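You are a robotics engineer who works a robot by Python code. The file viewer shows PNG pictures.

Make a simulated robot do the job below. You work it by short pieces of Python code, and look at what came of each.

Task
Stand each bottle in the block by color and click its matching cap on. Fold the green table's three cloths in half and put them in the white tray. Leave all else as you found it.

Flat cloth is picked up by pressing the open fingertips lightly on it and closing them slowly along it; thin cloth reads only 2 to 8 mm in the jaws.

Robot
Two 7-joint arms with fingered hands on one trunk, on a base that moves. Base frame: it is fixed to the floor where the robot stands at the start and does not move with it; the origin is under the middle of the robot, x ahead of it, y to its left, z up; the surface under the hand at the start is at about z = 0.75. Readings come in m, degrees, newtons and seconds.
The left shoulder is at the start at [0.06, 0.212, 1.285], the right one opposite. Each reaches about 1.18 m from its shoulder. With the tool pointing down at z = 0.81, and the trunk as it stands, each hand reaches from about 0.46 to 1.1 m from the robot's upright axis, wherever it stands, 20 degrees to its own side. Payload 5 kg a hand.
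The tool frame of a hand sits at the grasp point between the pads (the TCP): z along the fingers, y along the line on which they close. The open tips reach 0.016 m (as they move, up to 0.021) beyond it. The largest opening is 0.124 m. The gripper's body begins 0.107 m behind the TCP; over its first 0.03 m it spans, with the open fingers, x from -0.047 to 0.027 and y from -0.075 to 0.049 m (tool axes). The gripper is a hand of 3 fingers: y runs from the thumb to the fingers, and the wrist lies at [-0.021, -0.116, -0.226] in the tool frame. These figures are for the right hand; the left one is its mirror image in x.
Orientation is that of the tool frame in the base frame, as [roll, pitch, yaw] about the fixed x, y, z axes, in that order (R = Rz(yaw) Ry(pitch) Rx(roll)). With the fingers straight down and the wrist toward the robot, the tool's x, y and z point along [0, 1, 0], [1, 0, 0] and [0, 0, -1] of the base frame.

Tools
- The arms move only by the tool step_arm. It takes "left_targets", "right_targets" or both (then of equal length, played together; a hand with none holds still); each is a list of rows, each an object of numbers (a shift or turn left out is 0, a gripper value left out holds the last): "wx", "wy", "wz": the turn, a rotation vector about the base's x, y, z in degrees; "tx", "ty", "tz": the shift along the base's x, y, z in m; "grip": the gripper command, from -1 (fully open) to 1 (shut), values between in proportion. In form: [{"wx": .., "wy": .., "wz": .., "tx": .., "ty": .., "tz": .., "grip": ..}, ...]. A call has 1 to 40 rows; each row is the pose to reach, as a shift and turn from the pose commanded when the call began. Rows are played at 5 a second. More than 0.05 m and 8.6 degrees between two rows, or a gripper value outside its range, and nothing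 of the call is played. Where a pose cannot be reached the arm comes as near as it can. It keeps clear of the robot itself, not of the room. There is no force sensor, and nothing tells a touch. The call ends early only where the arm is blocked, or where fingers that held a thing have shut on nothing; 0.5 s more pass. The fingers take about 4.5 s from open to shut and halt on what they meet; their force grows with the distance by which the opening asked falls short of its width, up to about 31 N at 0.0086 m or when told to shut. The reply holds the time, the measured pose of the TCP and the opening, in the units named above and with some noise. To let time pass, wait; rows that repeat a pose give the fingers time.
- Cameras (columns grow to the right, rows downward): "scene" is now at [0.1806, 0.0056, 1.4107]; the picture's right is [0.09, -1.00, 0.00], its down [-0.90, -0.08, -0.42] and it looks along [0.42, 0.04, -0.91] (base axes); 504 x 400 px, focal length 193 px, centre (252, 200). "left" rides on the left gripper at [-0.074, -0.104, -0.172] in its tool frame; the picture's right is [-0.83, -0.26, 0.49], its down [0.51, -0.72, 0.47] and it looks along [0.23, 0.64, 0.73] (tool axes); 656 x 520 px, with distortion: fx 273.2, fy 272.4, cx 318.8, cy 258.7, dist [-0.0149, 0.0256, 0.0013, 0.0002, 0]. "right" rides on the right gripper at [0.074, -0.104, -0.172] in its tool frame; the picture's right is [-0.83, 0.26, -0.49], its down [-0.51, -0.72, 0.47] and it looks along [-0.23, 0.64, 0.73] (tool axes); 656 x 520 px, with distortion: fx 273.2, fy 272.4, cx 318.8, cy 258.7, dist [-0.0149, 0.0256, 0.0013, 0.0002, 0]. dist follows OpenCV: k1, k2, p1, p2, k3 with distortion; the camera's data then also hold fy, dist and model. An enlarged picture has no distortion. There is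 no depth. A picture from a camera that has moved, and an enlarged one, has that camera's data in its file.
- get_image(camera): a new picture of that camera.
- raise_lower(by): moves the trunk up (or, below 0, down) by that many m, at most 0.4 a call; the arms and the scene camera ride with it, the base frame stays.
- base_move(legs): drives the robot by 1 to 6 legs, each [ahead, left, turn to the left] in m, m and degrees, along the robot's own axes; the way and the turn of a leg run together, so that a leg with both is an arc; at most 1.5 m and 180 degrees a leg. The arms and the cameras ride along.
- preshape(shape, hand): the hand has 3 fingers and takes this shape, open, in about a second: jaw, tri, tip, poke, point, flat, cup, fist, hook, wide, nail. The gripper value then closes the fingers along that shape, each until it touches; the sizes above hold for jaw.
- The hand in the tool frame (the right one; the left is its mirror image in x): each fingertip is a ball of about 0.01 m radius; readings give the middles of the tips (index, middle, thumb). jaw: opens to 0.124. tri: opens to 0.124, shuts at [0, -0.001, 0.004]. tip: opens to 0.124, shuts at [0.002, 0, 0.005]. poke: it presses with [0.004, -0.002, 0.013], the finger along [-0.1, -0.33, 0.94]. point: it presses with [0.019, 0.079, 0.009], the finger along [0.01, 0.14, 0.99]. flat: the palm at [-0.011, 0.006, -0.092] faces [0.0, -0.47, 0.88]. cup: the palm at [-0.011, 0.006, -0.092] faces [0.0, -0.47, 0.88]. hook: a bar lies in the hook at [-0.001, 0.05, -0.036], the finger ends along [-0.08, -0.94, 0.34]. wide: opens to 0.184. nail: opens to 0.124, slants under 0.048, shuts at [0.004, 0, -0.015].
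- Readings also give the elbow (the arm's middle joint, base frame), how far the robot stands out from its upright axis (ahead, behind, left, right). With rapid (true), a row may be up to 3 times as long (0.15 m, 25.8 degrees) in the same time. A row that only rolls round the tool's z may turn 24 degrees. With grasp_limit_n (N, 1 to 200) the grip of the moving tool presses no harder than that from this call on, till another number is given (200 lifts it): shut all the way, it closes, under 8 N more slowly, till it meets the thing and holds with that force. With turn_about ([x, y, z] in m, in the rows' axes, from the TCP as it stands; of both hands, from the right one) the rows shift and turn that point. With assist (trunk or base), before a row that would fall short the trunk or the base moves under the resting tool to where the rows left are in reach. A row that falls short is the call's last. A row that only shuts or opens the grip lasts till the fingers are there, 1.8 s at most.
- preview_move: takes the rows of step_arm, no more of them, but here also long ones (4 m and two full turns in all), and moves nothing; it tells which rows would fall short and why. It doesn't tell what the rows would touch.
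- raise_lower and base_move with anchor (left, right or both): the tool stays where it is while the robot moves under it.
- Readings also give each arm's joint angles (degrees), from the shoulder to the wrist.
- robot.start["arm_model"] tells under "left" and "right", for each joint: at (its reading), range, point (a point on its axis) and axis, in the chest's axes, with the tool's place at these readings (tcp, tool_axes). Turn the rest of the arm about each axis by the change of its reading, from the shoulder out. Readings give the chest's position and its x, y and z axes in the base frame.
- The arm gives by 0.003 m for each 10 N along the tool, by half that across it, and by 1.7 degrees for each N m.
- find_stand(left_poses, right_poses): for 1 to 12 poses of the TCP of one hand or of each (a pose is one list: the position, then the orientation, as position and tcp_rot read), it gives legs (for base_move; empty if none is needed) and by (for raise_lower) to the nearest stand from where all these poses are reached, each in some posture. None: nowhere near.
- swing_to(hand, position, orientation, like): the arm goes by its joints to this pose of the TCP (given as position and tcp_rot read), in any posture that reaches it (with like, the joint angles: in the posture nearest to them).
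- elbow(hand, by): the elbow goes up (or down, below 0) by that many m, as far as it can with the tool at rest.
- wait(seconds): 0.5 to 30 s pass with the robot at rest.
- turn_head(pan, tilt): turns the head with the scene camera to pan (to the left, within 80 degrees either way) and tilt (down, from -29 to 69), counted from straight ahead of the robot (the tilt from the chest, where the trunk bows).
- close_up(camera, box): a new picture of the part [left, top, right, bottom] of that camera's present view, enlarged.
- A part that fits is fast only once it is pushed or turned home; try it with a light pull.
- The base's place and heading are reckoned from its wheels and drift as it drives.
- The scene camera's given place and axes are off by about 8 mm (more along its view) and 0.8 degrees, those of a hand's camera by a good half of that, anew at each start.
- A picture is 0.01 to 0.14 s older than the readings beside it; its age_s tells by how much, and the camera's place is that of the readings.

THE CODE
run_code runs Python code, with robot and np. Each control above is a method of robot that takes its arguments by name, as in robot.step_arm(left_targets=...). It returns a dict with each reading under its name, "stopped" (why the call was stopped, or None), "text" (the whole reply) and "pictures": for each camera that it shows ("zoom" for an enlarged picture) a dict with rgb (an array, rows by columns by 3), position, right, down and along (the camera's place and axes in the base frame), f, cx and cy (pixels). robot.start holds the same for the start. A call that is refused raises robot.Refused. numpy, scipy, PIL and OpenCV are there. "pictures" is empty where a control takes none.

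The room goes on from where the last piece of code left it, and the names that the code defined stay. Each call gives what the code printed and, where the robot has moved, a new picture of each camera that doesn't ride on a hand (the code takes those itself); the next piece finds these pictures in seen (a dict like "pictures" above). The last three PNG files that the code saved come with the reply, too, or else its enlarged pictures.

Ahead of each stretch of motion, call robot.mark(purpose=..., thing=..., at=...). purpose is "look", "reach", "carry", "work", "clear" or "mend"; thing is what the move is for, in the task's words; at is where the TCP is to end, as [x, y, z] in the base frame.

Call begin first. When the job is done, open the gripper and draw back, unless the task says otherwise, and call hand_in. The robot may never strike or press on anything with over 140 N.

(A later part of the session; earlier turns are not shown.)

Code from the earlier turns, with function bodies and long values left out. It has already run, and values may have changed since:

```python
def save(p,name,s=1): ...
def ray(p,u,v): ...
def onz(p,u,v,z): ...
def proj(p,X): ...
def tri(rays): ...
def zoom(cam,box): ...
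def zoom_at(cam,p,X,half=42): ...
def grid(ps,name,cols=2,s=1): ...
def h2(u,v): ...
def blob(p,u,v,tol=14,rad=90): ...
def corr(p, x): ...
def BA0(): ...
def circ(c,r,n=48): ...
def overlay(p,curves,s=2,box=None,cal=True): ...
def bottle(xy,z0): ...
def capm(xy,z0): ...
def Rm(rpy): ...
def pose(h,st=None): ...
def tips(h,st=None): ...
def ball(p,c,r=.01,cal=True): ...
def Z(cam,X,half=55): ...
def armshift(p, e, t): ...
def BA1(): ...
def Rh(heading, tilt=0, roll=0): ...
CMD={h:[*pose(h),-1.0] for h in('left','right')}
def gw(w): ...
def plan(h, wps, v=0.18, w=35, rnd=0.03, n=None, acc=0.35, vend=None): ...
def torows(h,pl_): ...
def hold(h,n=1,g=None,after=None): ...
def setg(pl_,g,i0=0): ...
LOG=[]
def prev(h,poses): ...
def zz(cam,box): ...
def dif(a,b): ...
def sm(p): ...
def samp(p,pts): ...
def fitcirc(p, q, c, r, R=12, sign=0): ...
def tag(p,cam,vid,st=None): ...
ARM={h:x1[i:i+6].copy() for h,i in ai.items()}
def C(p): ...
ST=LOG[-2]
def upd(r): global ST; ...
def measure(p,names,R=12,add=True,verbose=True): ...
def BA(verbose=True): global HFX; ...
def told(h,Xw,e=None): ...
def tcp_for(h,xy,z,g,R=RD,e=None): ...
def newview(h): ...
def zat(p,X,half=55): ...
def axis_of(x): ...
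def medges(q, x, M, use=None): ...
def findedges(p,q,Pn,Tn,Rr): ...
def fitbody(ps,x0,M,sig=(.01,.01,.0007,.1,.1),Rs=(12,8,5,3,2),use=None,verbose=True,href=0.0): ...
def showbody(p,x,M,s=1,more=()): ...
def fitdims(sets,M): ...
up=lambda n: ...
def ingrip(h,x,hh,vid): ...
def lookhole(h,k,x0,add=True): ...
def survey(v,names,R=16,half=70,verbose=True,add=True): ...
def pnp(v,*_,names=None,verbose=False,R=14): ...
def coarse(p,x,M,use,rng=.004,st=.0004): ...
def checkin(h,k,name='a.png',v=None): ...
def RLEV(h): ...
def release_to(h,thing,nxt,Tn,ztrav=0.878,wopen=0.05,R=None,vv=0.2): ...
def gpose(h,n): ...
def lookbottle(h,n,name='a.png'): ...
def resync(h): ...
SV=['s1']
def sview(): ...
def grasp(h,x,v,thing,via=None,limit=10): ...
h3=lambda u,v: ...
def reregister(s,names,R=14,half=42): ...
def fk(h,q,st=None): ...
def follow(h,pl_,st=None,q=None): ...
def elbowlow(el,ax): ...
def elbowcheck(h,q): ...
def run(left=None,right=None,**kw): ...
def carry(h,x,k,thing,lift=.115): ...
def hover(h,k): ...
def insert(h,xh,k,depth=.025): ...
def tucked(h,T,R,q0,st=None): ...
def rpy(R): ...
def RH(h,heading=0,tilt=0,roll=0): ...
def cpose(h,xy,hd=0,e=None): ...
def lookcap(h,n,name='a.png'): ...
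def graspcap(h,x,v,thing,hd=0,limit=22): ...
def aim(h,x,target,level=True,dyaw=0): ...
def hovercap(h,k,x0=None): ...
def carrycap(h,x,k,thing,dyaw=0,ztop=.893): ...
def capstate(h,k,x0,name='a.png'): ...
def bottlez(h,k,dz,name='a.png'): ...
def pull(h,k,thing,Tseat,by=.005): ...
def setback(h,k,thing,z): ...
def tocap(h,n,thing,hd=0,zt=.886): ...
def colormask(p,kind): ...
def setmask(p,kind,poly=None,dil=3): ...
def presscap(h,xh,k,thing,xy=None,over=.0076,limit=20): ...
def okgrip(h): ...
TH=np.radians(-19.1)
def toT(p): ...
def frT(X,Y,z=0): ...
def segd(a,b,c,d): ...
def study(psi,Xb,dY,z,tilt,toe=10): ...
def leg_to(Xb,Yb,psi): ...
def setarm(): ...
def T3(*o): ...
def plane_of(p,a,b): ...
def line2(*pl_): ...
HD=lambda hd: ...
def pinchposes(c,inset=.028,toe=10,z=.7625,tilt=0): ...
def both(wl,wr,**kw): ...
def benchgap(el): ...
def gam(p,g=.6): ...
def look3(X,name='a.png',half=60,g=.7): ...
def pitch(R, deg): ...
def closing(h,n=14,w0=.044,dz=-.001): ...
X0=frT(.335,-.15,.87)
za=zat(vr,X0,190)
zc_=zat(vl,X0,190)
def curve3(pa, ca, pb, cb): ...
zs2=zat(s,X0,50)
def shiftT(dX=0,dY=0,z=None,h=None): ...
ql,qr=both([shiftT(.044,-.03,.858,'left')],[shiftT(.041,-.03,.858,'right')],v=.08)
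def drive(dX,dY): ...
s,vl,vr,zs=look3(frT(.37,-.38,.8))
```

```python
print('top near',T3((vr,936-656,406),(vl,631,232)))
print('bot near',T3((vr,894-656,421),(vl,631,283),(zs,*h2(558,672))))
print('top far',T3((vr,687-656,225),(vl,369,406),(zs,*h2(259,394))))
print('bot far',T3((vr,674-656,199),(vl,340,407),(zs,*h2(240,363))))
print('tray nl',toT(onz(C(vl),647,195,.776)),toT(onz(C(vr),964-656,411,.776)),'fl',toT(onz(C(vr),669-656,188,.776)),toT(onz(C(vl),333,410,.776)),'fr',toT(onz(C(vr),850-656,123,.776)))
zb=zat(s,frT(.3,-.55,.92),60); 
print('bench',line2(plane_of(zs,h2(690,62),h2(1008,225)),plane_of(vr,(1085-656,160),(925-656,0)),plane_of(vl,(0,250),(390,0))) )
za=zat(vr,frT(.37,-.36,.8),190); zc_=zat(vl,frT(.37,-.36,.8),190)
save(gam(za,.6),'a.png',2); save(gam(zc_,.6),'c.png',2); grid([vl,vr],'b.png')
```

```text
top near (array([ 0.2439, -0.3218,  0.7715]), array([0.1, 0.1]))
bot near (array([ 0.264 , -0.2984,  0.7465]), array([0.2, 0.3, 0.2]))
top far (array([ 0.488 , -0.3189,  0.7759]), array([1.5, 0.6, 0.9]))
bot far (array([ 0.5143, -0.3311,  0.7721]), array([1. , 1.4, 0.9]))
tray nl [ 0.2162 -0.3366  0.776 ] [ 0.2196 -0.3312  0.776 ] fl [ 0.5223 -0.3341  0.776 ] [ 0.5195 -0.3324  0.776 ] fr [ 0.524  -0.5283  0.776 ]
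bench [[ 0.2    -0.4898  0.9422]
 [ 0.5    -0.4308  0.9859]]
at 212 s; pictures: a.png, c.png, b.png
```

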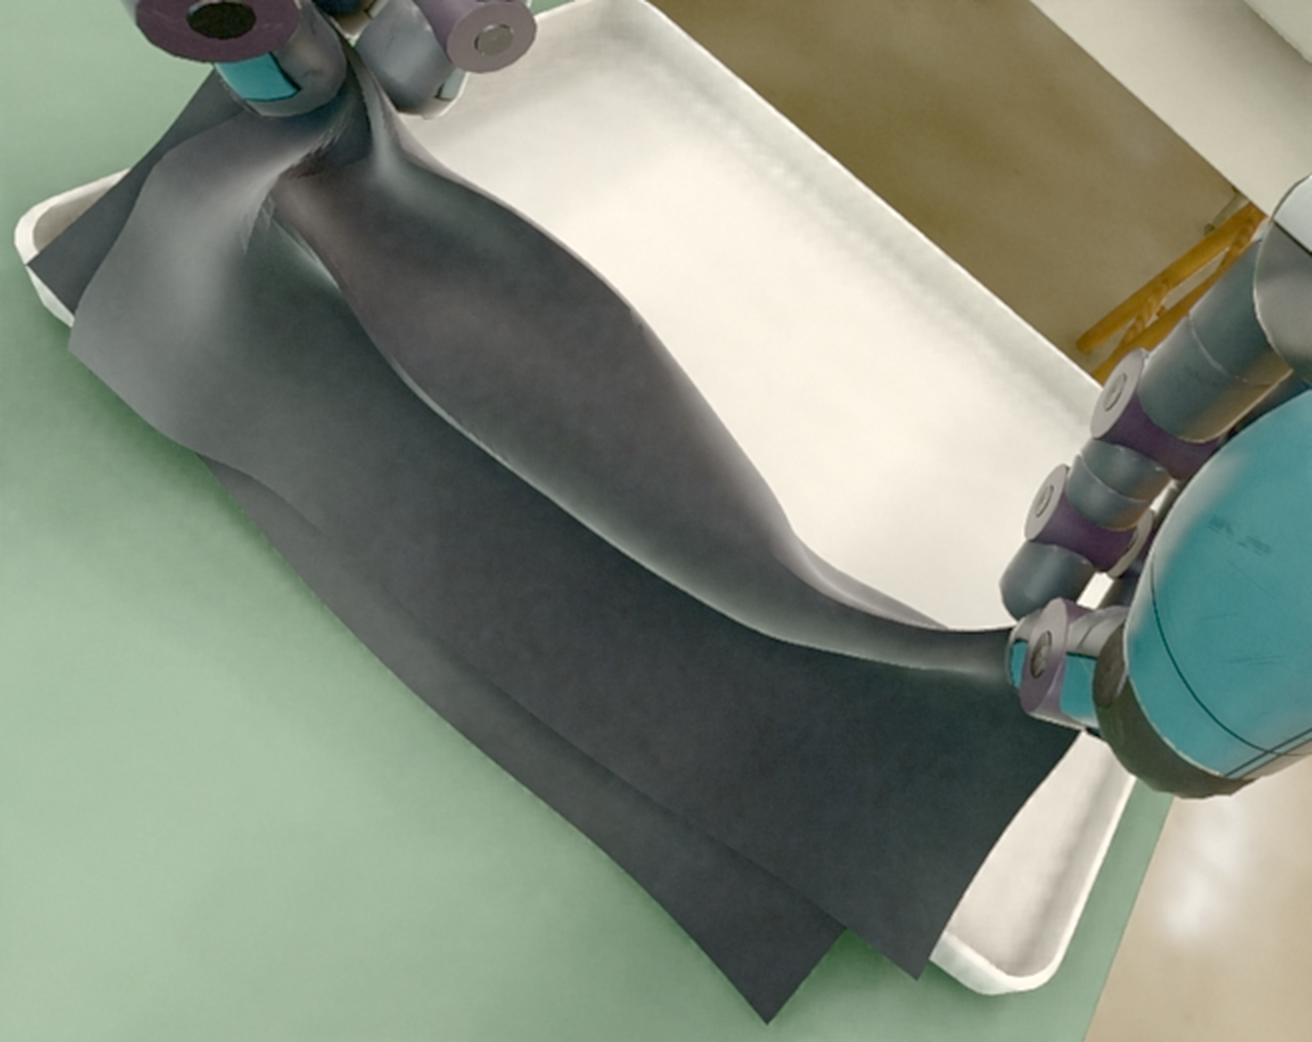

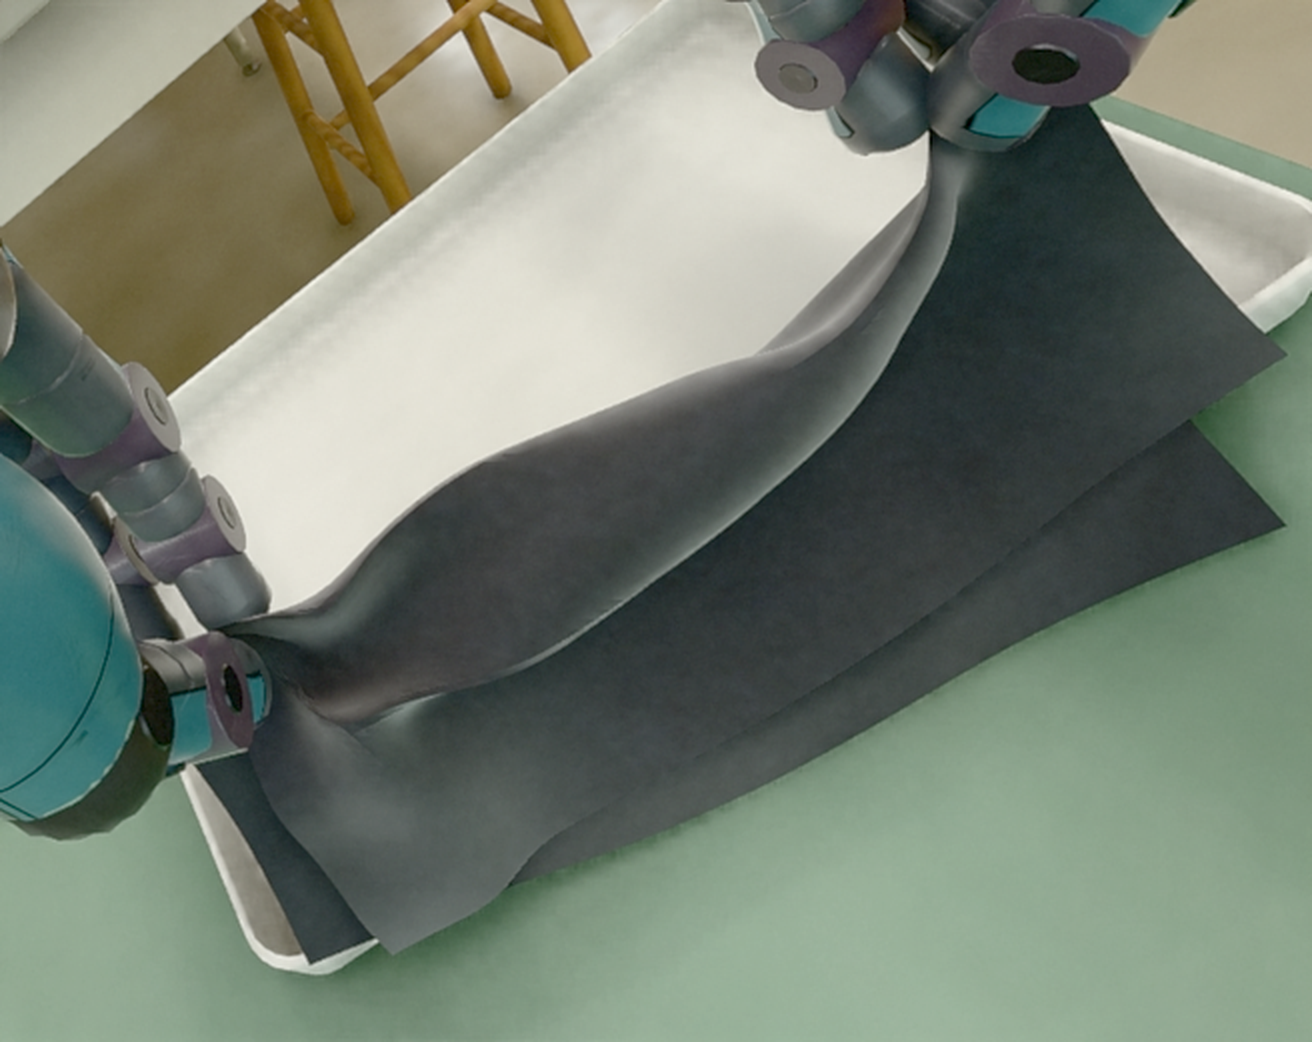

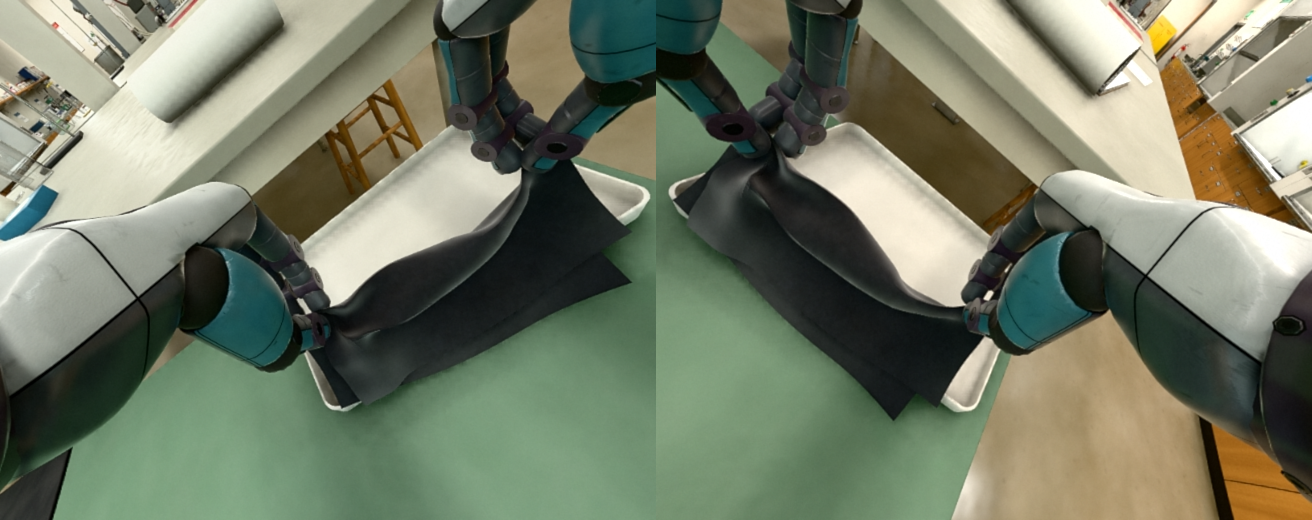

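```python
import inspect
s,vl,vr,zs=look3(frT(.37,-.38,.79),half=70)
save(gam(s,.8),'c.png',2)
print(ARM, ST['robot x, y, heading'])
for h in('left','right'): print(h,toT(pose(h)[0]+ARM[h][:3]),toT(ST[h+'_elbow']),ST[h+'_grip_width'])
```

```text
{'left': array([ 0.0015, -0.0011,  0.0024, -0.0014,  0.0001,  0.0015]), 'right': array([-0.001 ,  0.0008, -0.0022,  0.001 ,  0.0033, -0.0006]), 'scene': array([0., 0., 0., 0., 0., 0.])} [-0.0767, 0.2474, -69.3]
left [ 0.4733 -0.3696  0.8581] [0.4007 0.1631 0.9929] 0.0078
right [ 0.276  -0.3722  0.8582] [-0.1476 -0.1792  0.8728] 0.0061
at 212 s; pictures: a.png, b.png, c.png
```

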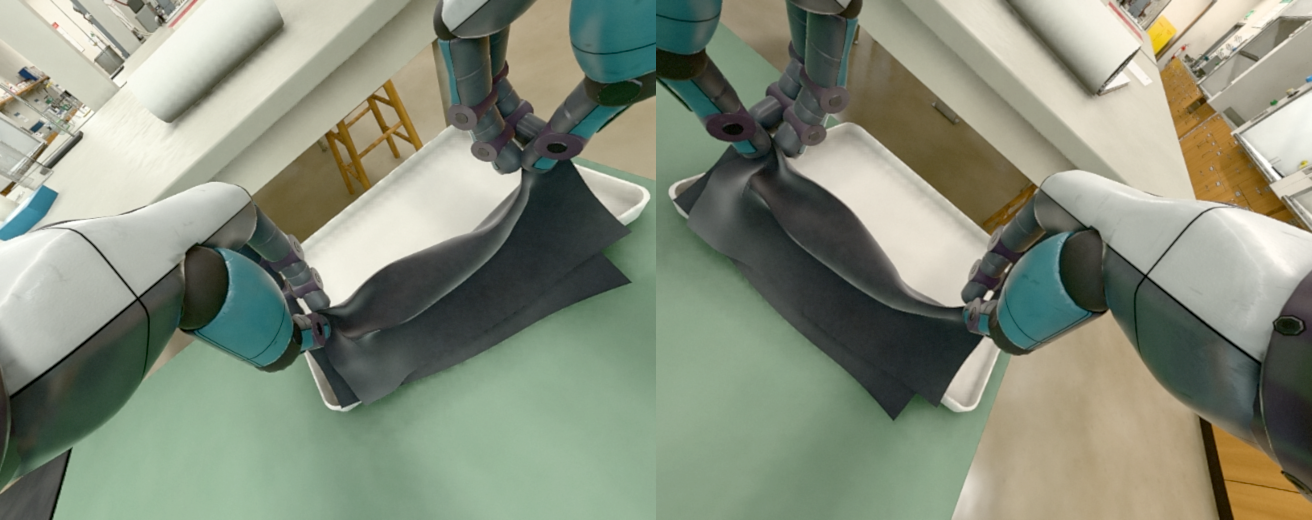

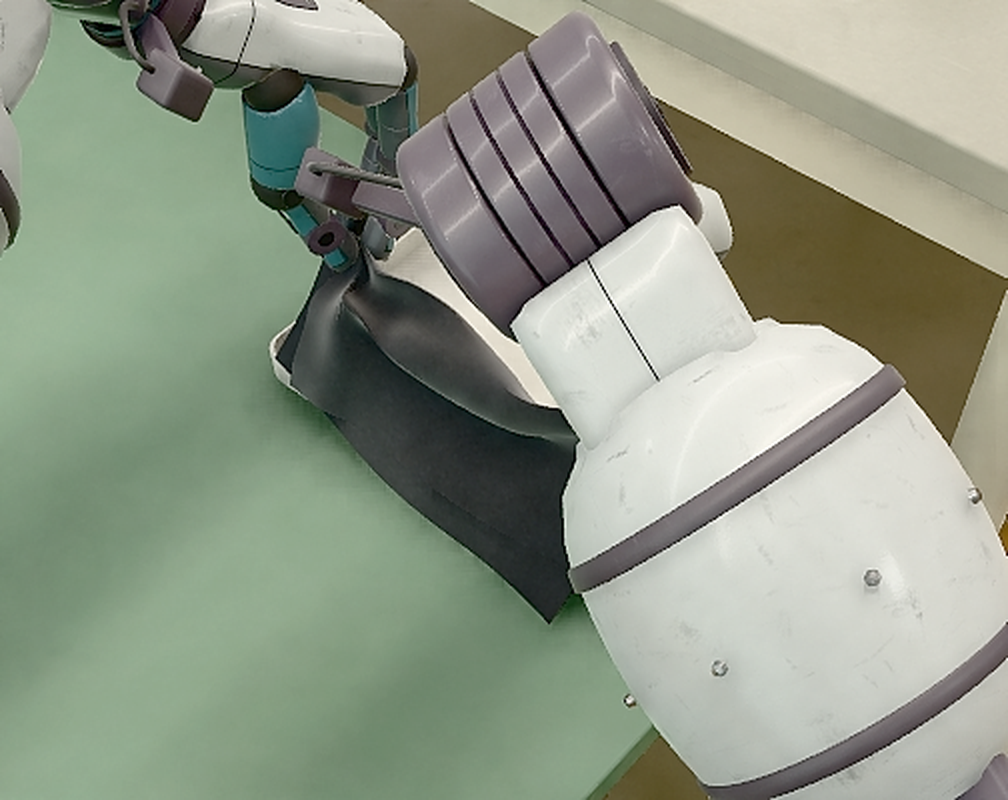

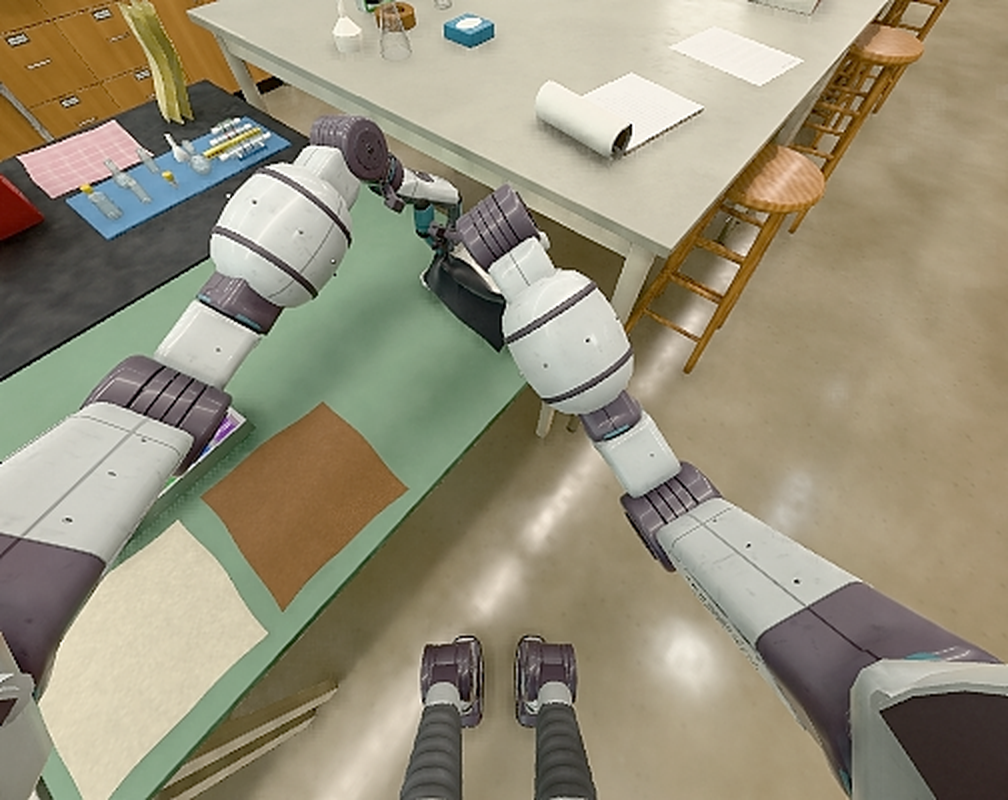

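```python
def WT(h,X,Y,z): return told(h,frT(X,Y,z))
RL0,RR0=CMD['left'][1].copy(),CMD['right'][1].copy()
wl=[(WT('left',.467,-.42,.826),pitch(RL0,5)),(WT('left',.463,-.462,.802),pitch(RL0,9)),(WT('left',.462,-.484,.782),pitch(RL0,12))]
wr=[(WT('right',.269,-.424,.826),pitch(RR0,5)),(WT('right',.264,-.468,.802),pitch(RR0,9)),(WT('right',.262,-.490,.782),pitch(RR0,12))]
ql,qr=both(wl,wr,v=.06)
print(len(ql))
print(robot.preview_move(left_targets=torows('left',ql),right_targets=torows('right',qr))['text'][:900])
for h,q in(('left',ql),('right',qr)):
    g,lo,o=elbowcheck(h,q); print(h,g,lo,toT(o[1]),toT(o[2]))
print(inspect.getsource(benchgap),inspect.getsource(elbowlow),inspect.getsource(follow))
```

```text
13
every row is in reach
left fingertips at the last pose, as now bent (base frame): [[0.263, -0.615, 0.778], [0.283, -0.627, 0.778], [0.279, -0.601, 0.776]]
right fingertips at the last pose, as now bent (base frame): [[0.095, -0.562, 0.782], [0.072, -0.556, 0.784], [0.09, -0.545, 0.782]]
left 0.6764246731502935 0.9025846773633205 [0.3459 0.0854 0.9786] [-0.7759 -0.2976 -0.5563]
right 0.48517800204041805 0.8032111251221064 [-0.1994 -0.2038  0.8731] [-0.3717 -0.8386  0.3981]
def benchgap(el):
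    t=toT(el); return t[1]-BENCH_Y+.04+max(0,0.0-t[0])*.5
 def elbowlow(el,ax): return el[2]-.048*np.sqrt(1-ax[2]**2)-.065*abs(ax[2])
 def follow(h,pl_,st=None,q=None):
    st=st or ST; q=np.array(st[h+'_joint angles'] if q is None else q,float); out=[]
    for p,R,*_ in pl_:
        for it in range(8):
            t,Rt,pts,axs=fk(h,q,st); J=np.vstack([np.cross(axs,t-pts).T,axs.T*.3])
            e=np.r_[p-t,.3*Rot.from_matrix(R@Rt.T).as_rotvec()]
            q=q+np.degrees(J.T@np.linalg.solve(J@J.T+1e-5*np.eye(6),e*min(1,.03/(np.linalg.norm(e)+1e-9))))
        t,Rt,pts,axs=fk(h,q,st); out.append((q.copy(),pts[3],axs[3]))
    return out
at 212 s; pictures: scene
```

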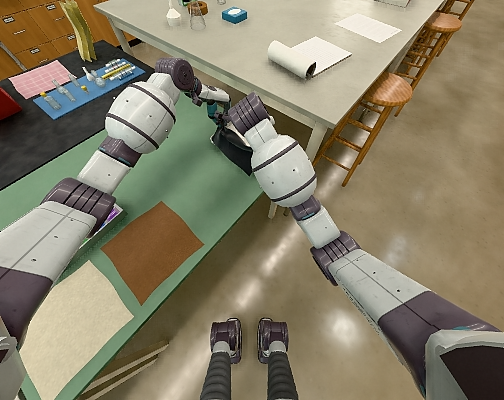

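```python
robot.mark(purpose='carry',thing='black cloth into the white tray',at=[float(a) for a in qr[-1][0]])
r=run(left=ql,right=qr)
s,vl,vr,zs=look3(frT(.37,-.43,.77),half=55)
```

```text
elbow left gap 0.676 low 0.903 [ 0.3549 -0.0325  0.9786]
  elbow right gap 0.485 low 0.803 [-0.2551 -0.1273  0.8731]
left t 214.9 rows 13 at [ 0.2761 -0.6082  0.7787] err mm [-0.6 -0.7 -0.9] deg [ 0.1 -0.   0.1] w 0.0078
right t 214.9 rows 13 at [ 0.0881 -0.5501  0.7838] err mm [-0.1 -0.5 -0.4] deg [ 0.1 -0.2 -0.1] w 0.0061
at 215 s; pictures: scene, a.png, b.png
```

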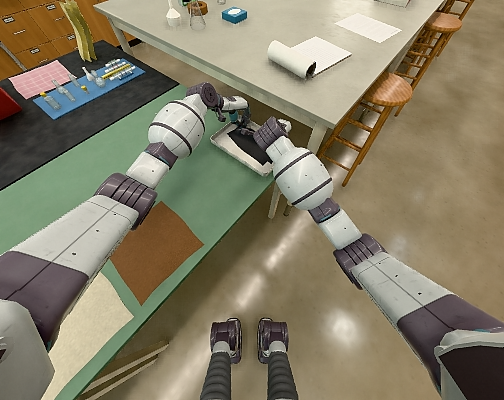

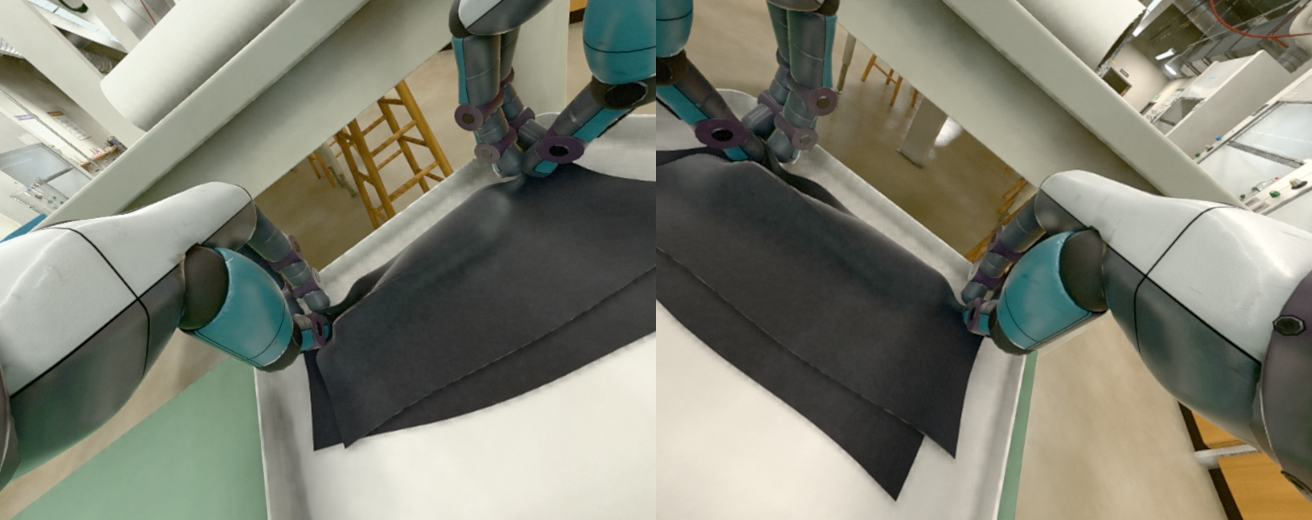

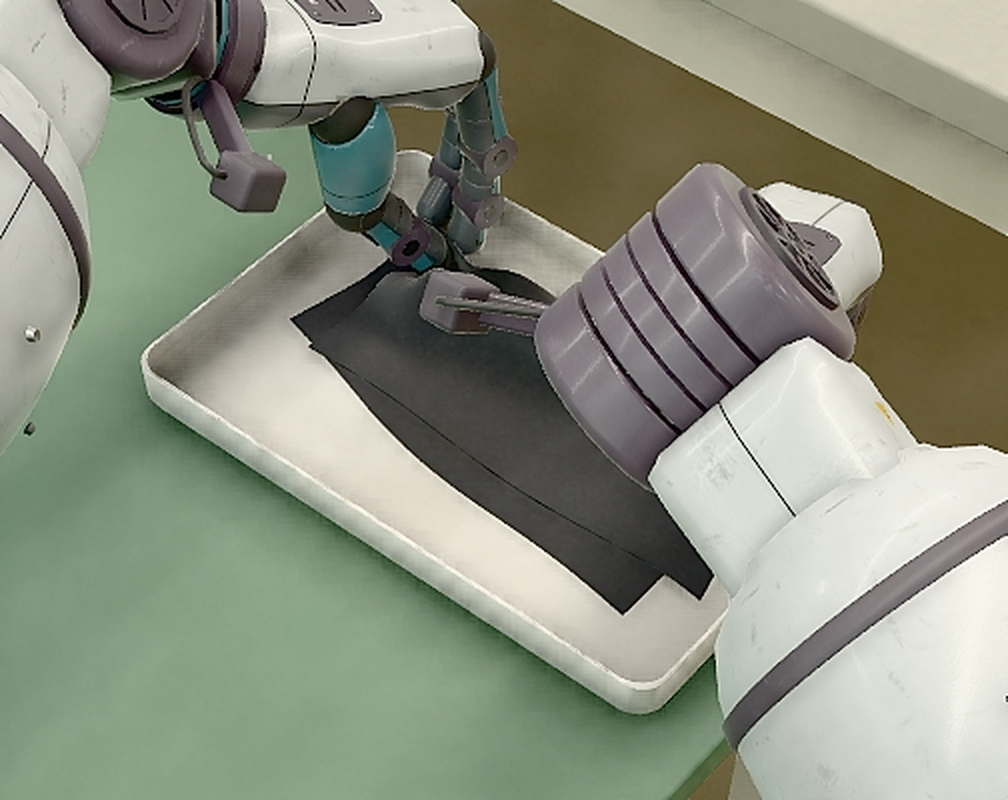

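```python
print('top near',T3((zs,*h2(700,598)),(vr,300,458)))
print('bot near',T3((zs,*h2(624,613)),(vr,240,499)))
print('top far',T3((zs,*h2(310,347)),(vl,346,448)))
print('bot far',T3((zs,*h2(290,319)),(vl,314,450)))
for n,(u,v) in dict(tl=(146,356),nl=(643,690),fr=(412,150)).items(): print(n,toT(onz(C(zs),*h2(u,v),.776)))
```

```text
top near (array([ 0.2305, -0.4058,  0.7533]), array([0.6, 0.6]))
bot near (array([ 0.2534, -0.3768,  0.7513]), array([0.1, 0.1]))
top far (array([ 0.4802, -0.4079,  0.753 ]), array([0.6, 0.6]))
bot far (array([ 0.5033, -0.4179,  0.7506]), array([1., 1.]))
tl [ 0.5197 -0.3349  0.776 ]
nl [ 0.21   -0.3321  0.776 ]
fr [ 0.5192 -0.5322  0.776 ]
at 215 s; pictures: none, as the robot has not moved
```

```python
wl=[WT('left',.465,-.476,.778)]
wr=[WT('right',.266,-.462,.778)]
ql,qr=both(wl,wr,v=.03)
robot.mark(purpose='work',thing='black cloth: square the fold',at=[float(a) for a in qr[-1][0]])
r=run(left=ql,right=qr)
s,vl,vr,zs=look3(frT(.37,-.43,.77),half=55)
```

```text
elbow left gap 0.678 low 0.898 [ 0.3585 -0.026   0.9741]
  elbow right gap 0.483 low 0.799 [-0.256  -0.1217  0.869 ]
left t 216.6 rows 5 at [ 0.2822 -0.6017  0.7752] err mm [ 0.1 -0.8 -0.4] deg [-0.  -0.2 -0. ] w 0.0078
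right t 216.6 rows 5 at [ 0.1009 -0.5251  0.7796] err mm [-0.3 -0.7 -0.6] deg [ 0.1 -0.2 -0.1] w 0.0061
at 217 s; pictures: scene, a.png, b.png
```

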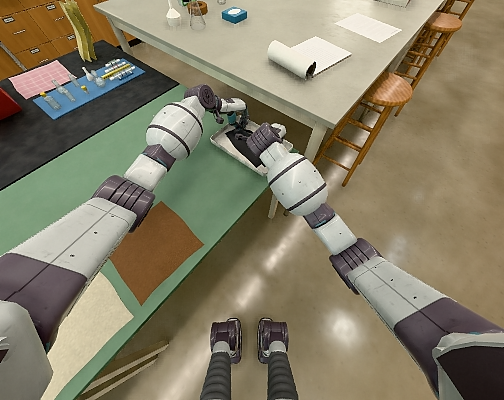

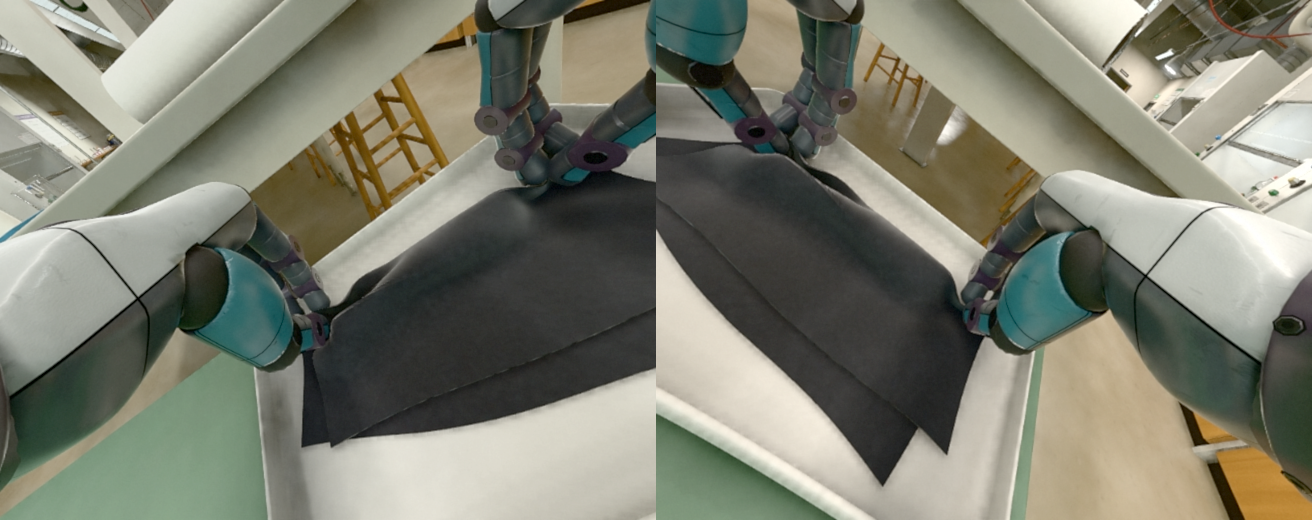

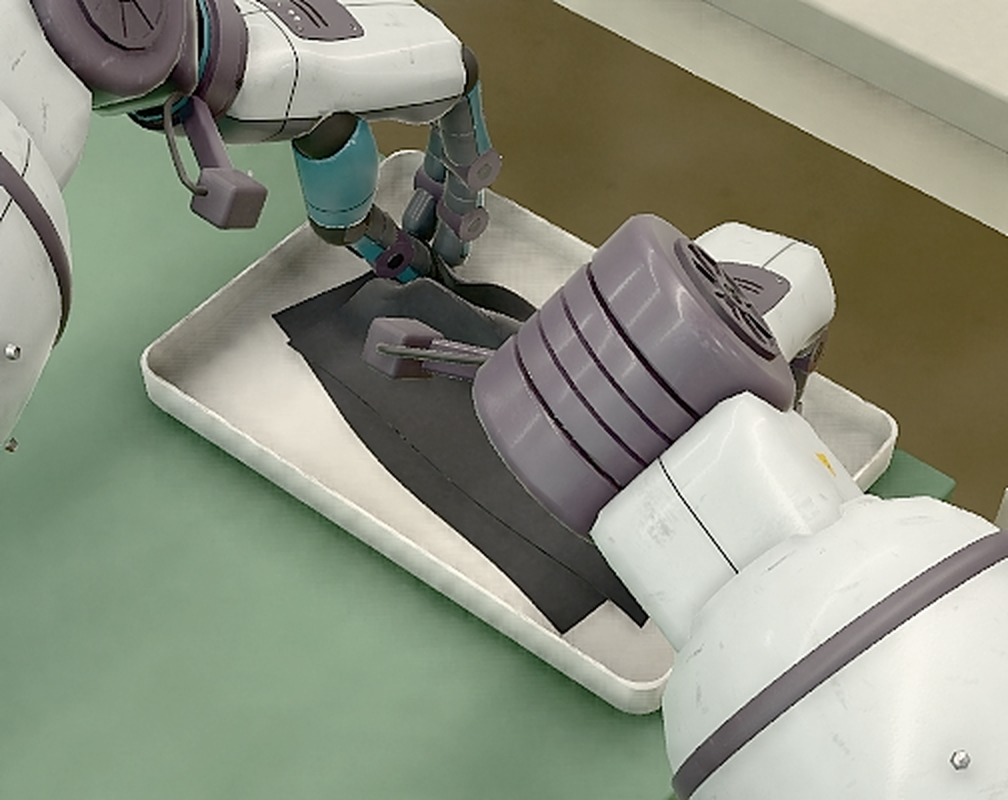

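```python
print('top near',T3((zs,*h2(642,627)),(vr,292,454)))
print('bot near',T3((zs,*h2(562,634)),(vr,227,486)))
print('top far',T3((zs,*h2(287,343)),(vl,332,447)))
print('bot far',T3((zs,*h2(273,316)),(vl,302,446)))
z1=zz('right',[160,380,360,520]); save(gam(z1,.9),'a.png',1)
z2=zat(s,frT(.51,-.38,.76),16); save(gam(z2,.9),'b.png',1)
```

```text
top near (array([ 0.2415, -0.3761,  0.7518]), array([0.7, 0.7]))
bot near (array([ 0.2677, -0.3491,  0.7513]), array([0.4, 0.4]))
top far (array([ 0.4899, -0.4021,  0.754 ]), array([0.9, 0.9]))
bot far (array([ 0.5131, -0.4152,  0.7486]), array([0.8, 0.8]))
at 217 s; pictures: a.png, b.png
```

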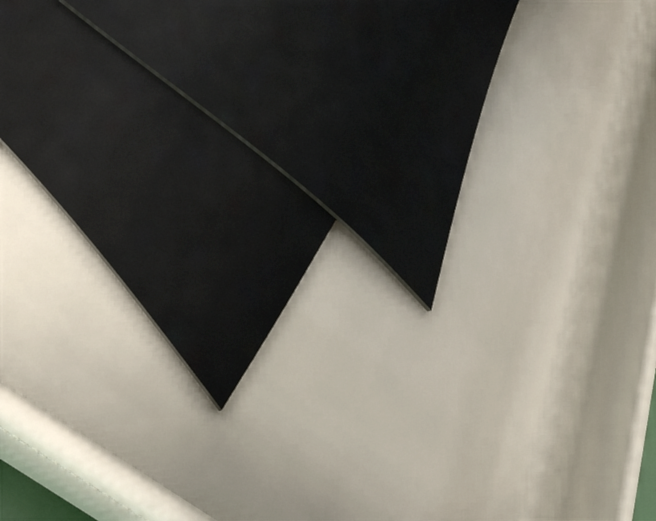

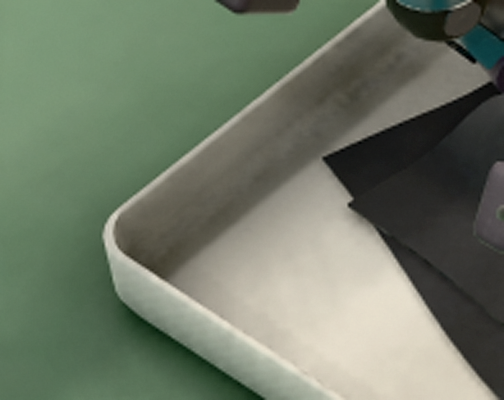

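```python
wl=[(WT('left',.470,-.420,.778),pitch(RL0,3))]
wr=[(WT('right',.272,-.432,.778),pitch(RR0,3))]
ql,qr=both(wl,wr,v=.04)
robot.mark(purpose='work',thing='black cloth: even the edges against the tray wall',at=[float(a) for a in qr[-1][0]])
r=run(left=ql,right=qr)
s,vl,vr,zs=look3(frT(.37,-.43,.77),half=55)
```

```text
elbow left gap 0.688 low 0.897 [ 0.3878 -0.0034  0.9759]
  elbow right gap 0.490 low 0.799 [-0.2336 -0.1216  0.8697]
left t 218.6 rows 8 at [ 0.3052 -0.5501  0.7753] err mm [ 0.  -0.5 -0.3] deg [-0.  -0.1 -0.3] w 0.0078
right t 218.6 rows 8 at [ 0.1166 -0.4986  0.7803] err mm [-0.1 -0.5  0.1] deg [ 0.   0.1 -0. ] w 0.0061
at 219 s; pictures: scene, a.png, b.png
```

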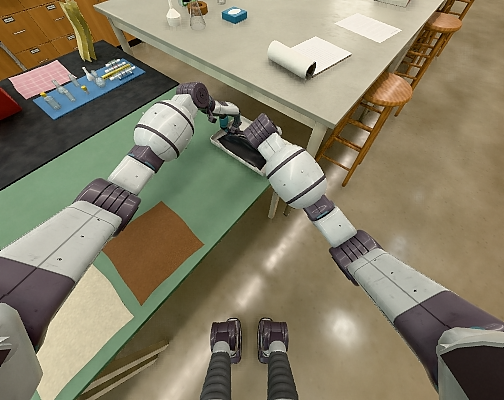

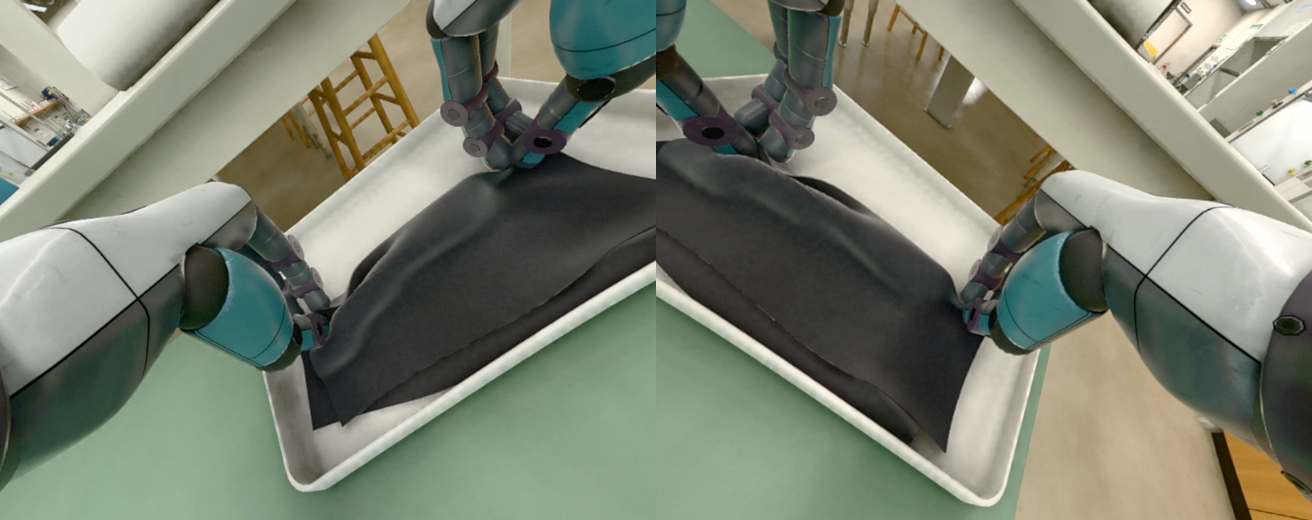

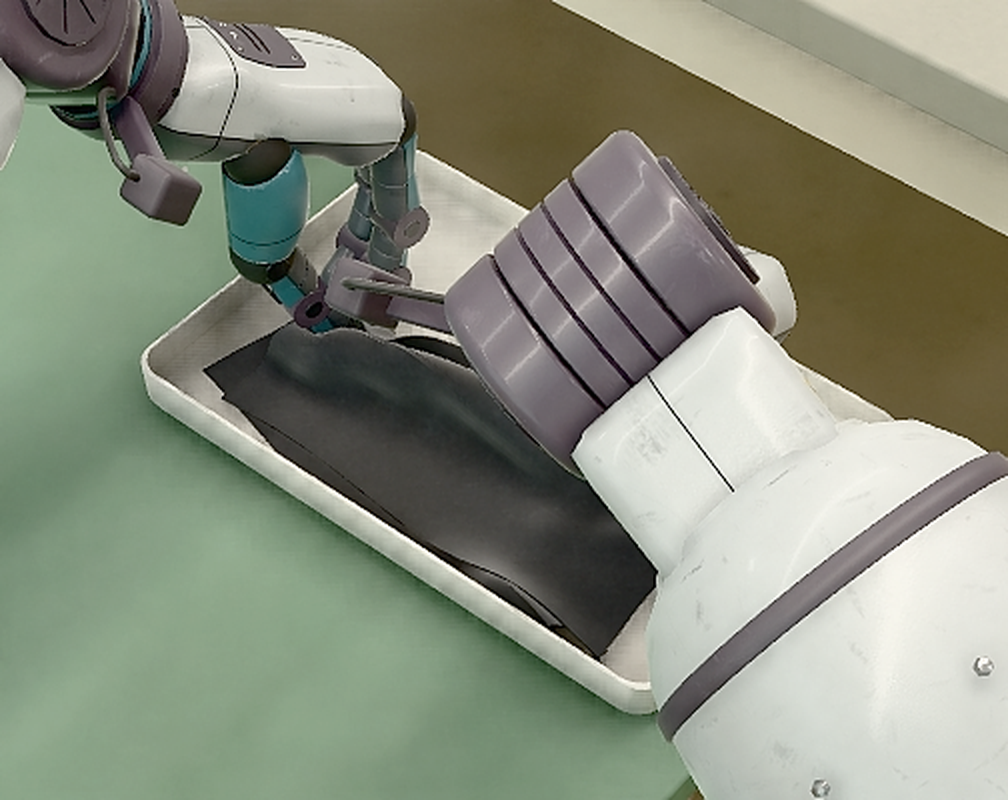

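```python
print('top near',T3((zs,*h2(600,658)),(vr,290,452)))
print('bot near?',toT(onz(C(vr),255,445,.752)))
print('top far',T3((zs,*h2(220,398)),(vl,343,426)))
print('bot far',T3((zs,*h2(204,370)),(vl,314,430)))
z1=zz('right',[130,330,330,490]); save(gam(z1,.6),'a.png',1)
z2=zz('left',[260,310,480,490]); save(gam(z2,.6),'b.png',1)
```

```text
top near (array([ 0.2437, -0.3463,  0.7562]), array([0.2, 0.2]))
bot near? [ 0.2642 -0.3398  0.752 ]
top far (array([ 0.4892, -0.3528,  0.7543]), array([1.4, 1.4]))
bot far (array([ 0.5108, -0.3621,  0.7523]), array([0.7, 0.7]))
at 219 s; pictures: a.png, b.png
```

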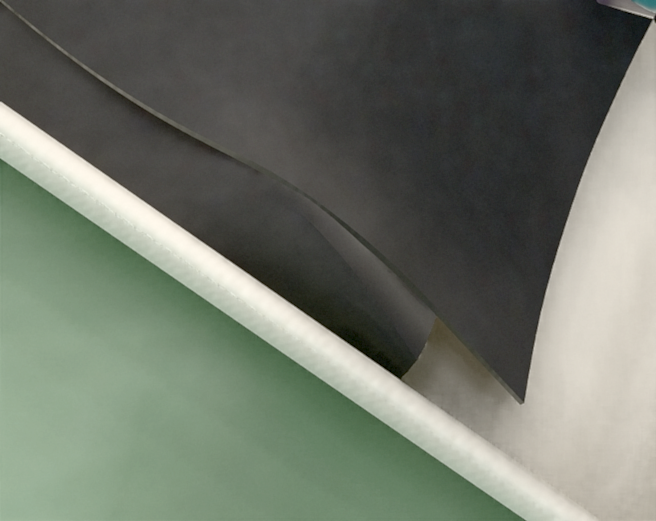

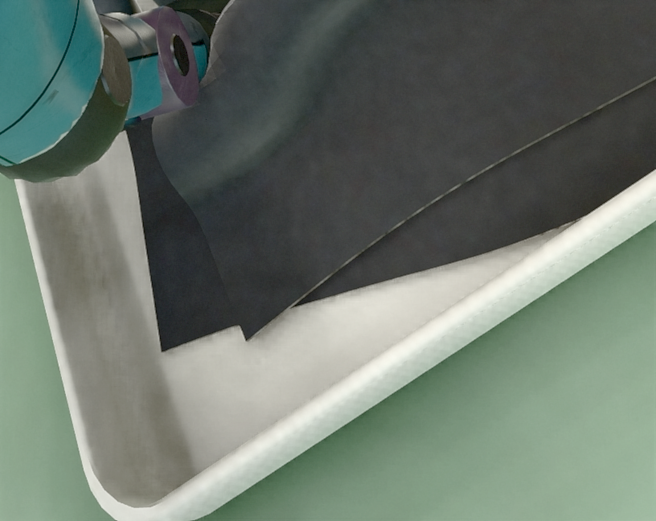

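```python
def release(h,up,n=7,w=.044,back=.016):
    p,R,_=CMD[h]; d=R[:,1].copy(); d[2]=0; d/=np.linalg.norm(d)
    q=[[p+d*back*np.clip(i/(n-1),0,1)+[0,0,.004*i/(n-1)],R,gw(w)] for i in range(n)]
    return q
def chain(h,q,wps,**kw):
    sv=CMD[h]; CMD[h]=[q[-1][0],q[-1][1],sv[2]]
    try: o=plan(h,wps,**kw)
    finally: CMD[h]=sv
    return q+o
ql=release('left',0); qr=release('right',0)
ql=chain('left',ql,[WT('left',.467,-.436,.83),(WT('left',.465,-.40,.885),RL0)],v=.12,n=8)
qr=chain('right',qr,[WT('right',.275,-.448,.83),(WT('right',.270,-.40,.885),RR0)],v=.12,n=8)
robot.mark(purpose='clear',thing='black cloth',at=[float(a) for a in qr[-1][0]])
r=run(left=ql,right=qr)
s,vl,vr,zs=look3(frT(.37,-.43,.77),half=55)
```

```text
elbow left gap 0.699 low 0.898 [ 0.4188 -0.006   1.0065]
  elbow right gap 0.442 low 0.808 [-0.2228 -0.1636  0.8982]
left t 222.9 rows 15 at [ 0.3062 -0.5298  0.8822] err mm [-0.8 -0.7 -0.4] deg [-0.1  0.2 -0.1] w 0.0445
right t 222.9 rows 15 at [ 0.1251 -0.4672  0.8874] err mm [-0.1 -0.   0.2] deg [-0.1  0.1 -0. ] w 0.0411
at 223 s; pictures: scene, a.png, b.png
```

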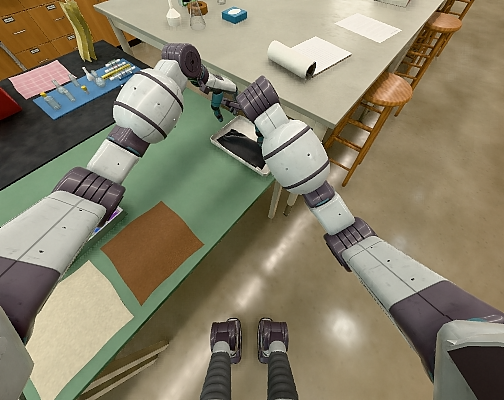

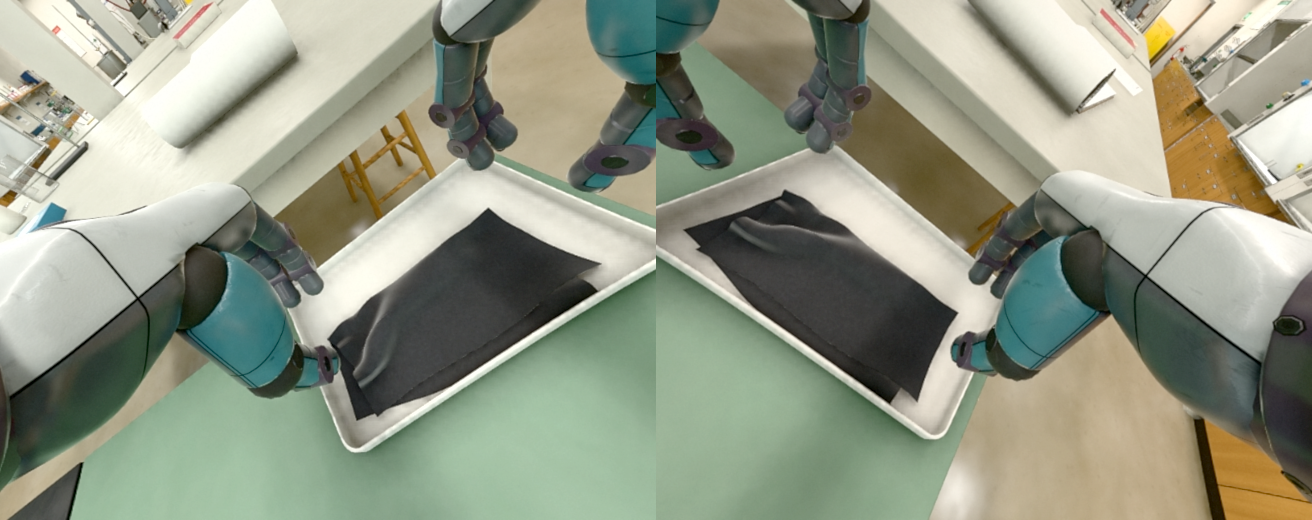

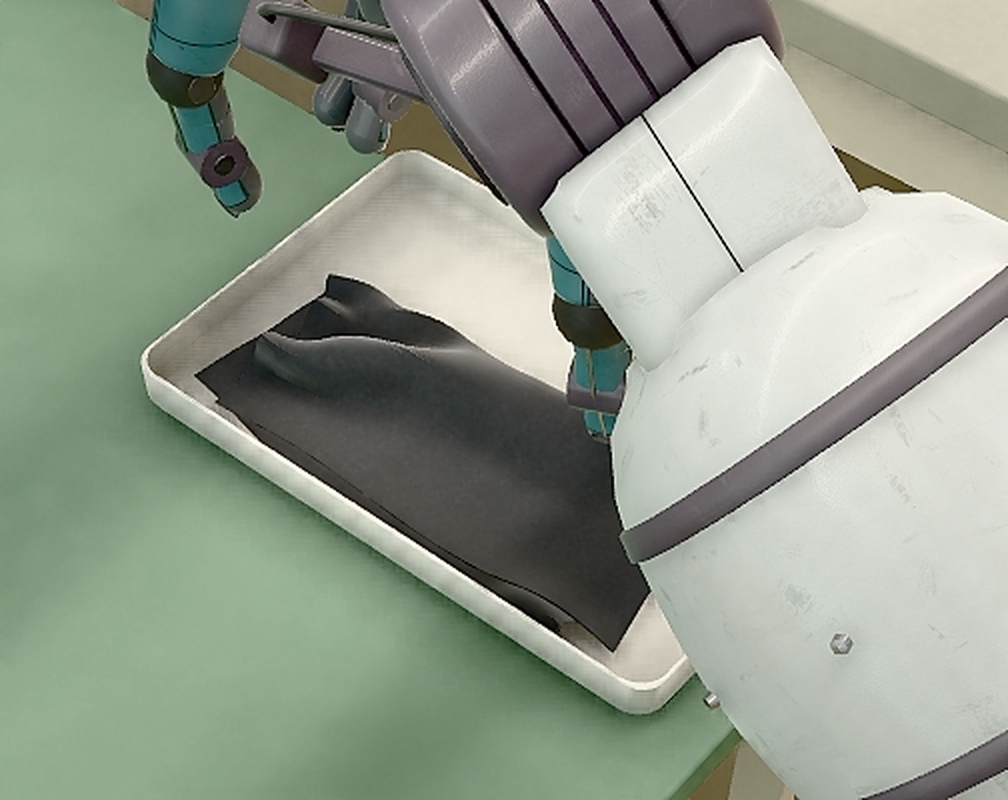

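```python
print('top near',T3((zs,*h2(613,650)),(vr,261,401),(vl,601,264)))
print('bot near?',toT(onz(C(vr),235,404,.752)))
print('top far',T3((zs,*h2(214,402)),(vl,379,415),(vr,40,249)))
print('bot far',T3((zs,*h2(196,375)),(vl,358,420),(vr,29,230)))
print('fold near',T3((vl,488,208),(vr,301,314)))
print('fold far',T3((zs,*h2(329,275)),(vr,130,190)))
print('ridge',T3((zs,*h2(258,336)),(vr,73,226),(vl,357,380)))
z1=zz('right',[10,160,190,300]); z2=zz('left',[300,260,500,440]); grid([gam(z1,.6),gam(z2,.6)],'a.png')
z3=zat(s,frT(.45,-.40,.76),20); save(gam(z3,.6),'b.png',2)
```

```text
top near (array([ 0.2432, -0.3553,  0.7535]), array([0.2, 0.5, 0.5]))
bot near? [ 0.2645 -0.3397  0.752 ]
top far (array([ 0.4885, -0.3485,  0.7565]), array([1.8, 2.5, 1.4]))
bot far (array([ 0.5105, -0.3566,  0.7539]), array([0.9, 1.3, 0.8]))
fold near (array([ 0.2579, -0.4597,  0.7643]), array([1.3, 1.3]))
fold far (array([ 0.5022, -0.4474,  0.7597]), array([0.7, 0.7]))
ridge (array([ 0.4831, -0.3769,  0.7805]), array([0.2, 4.2, 4.2]))
at 223 s; pictures: a.png, b.png
```

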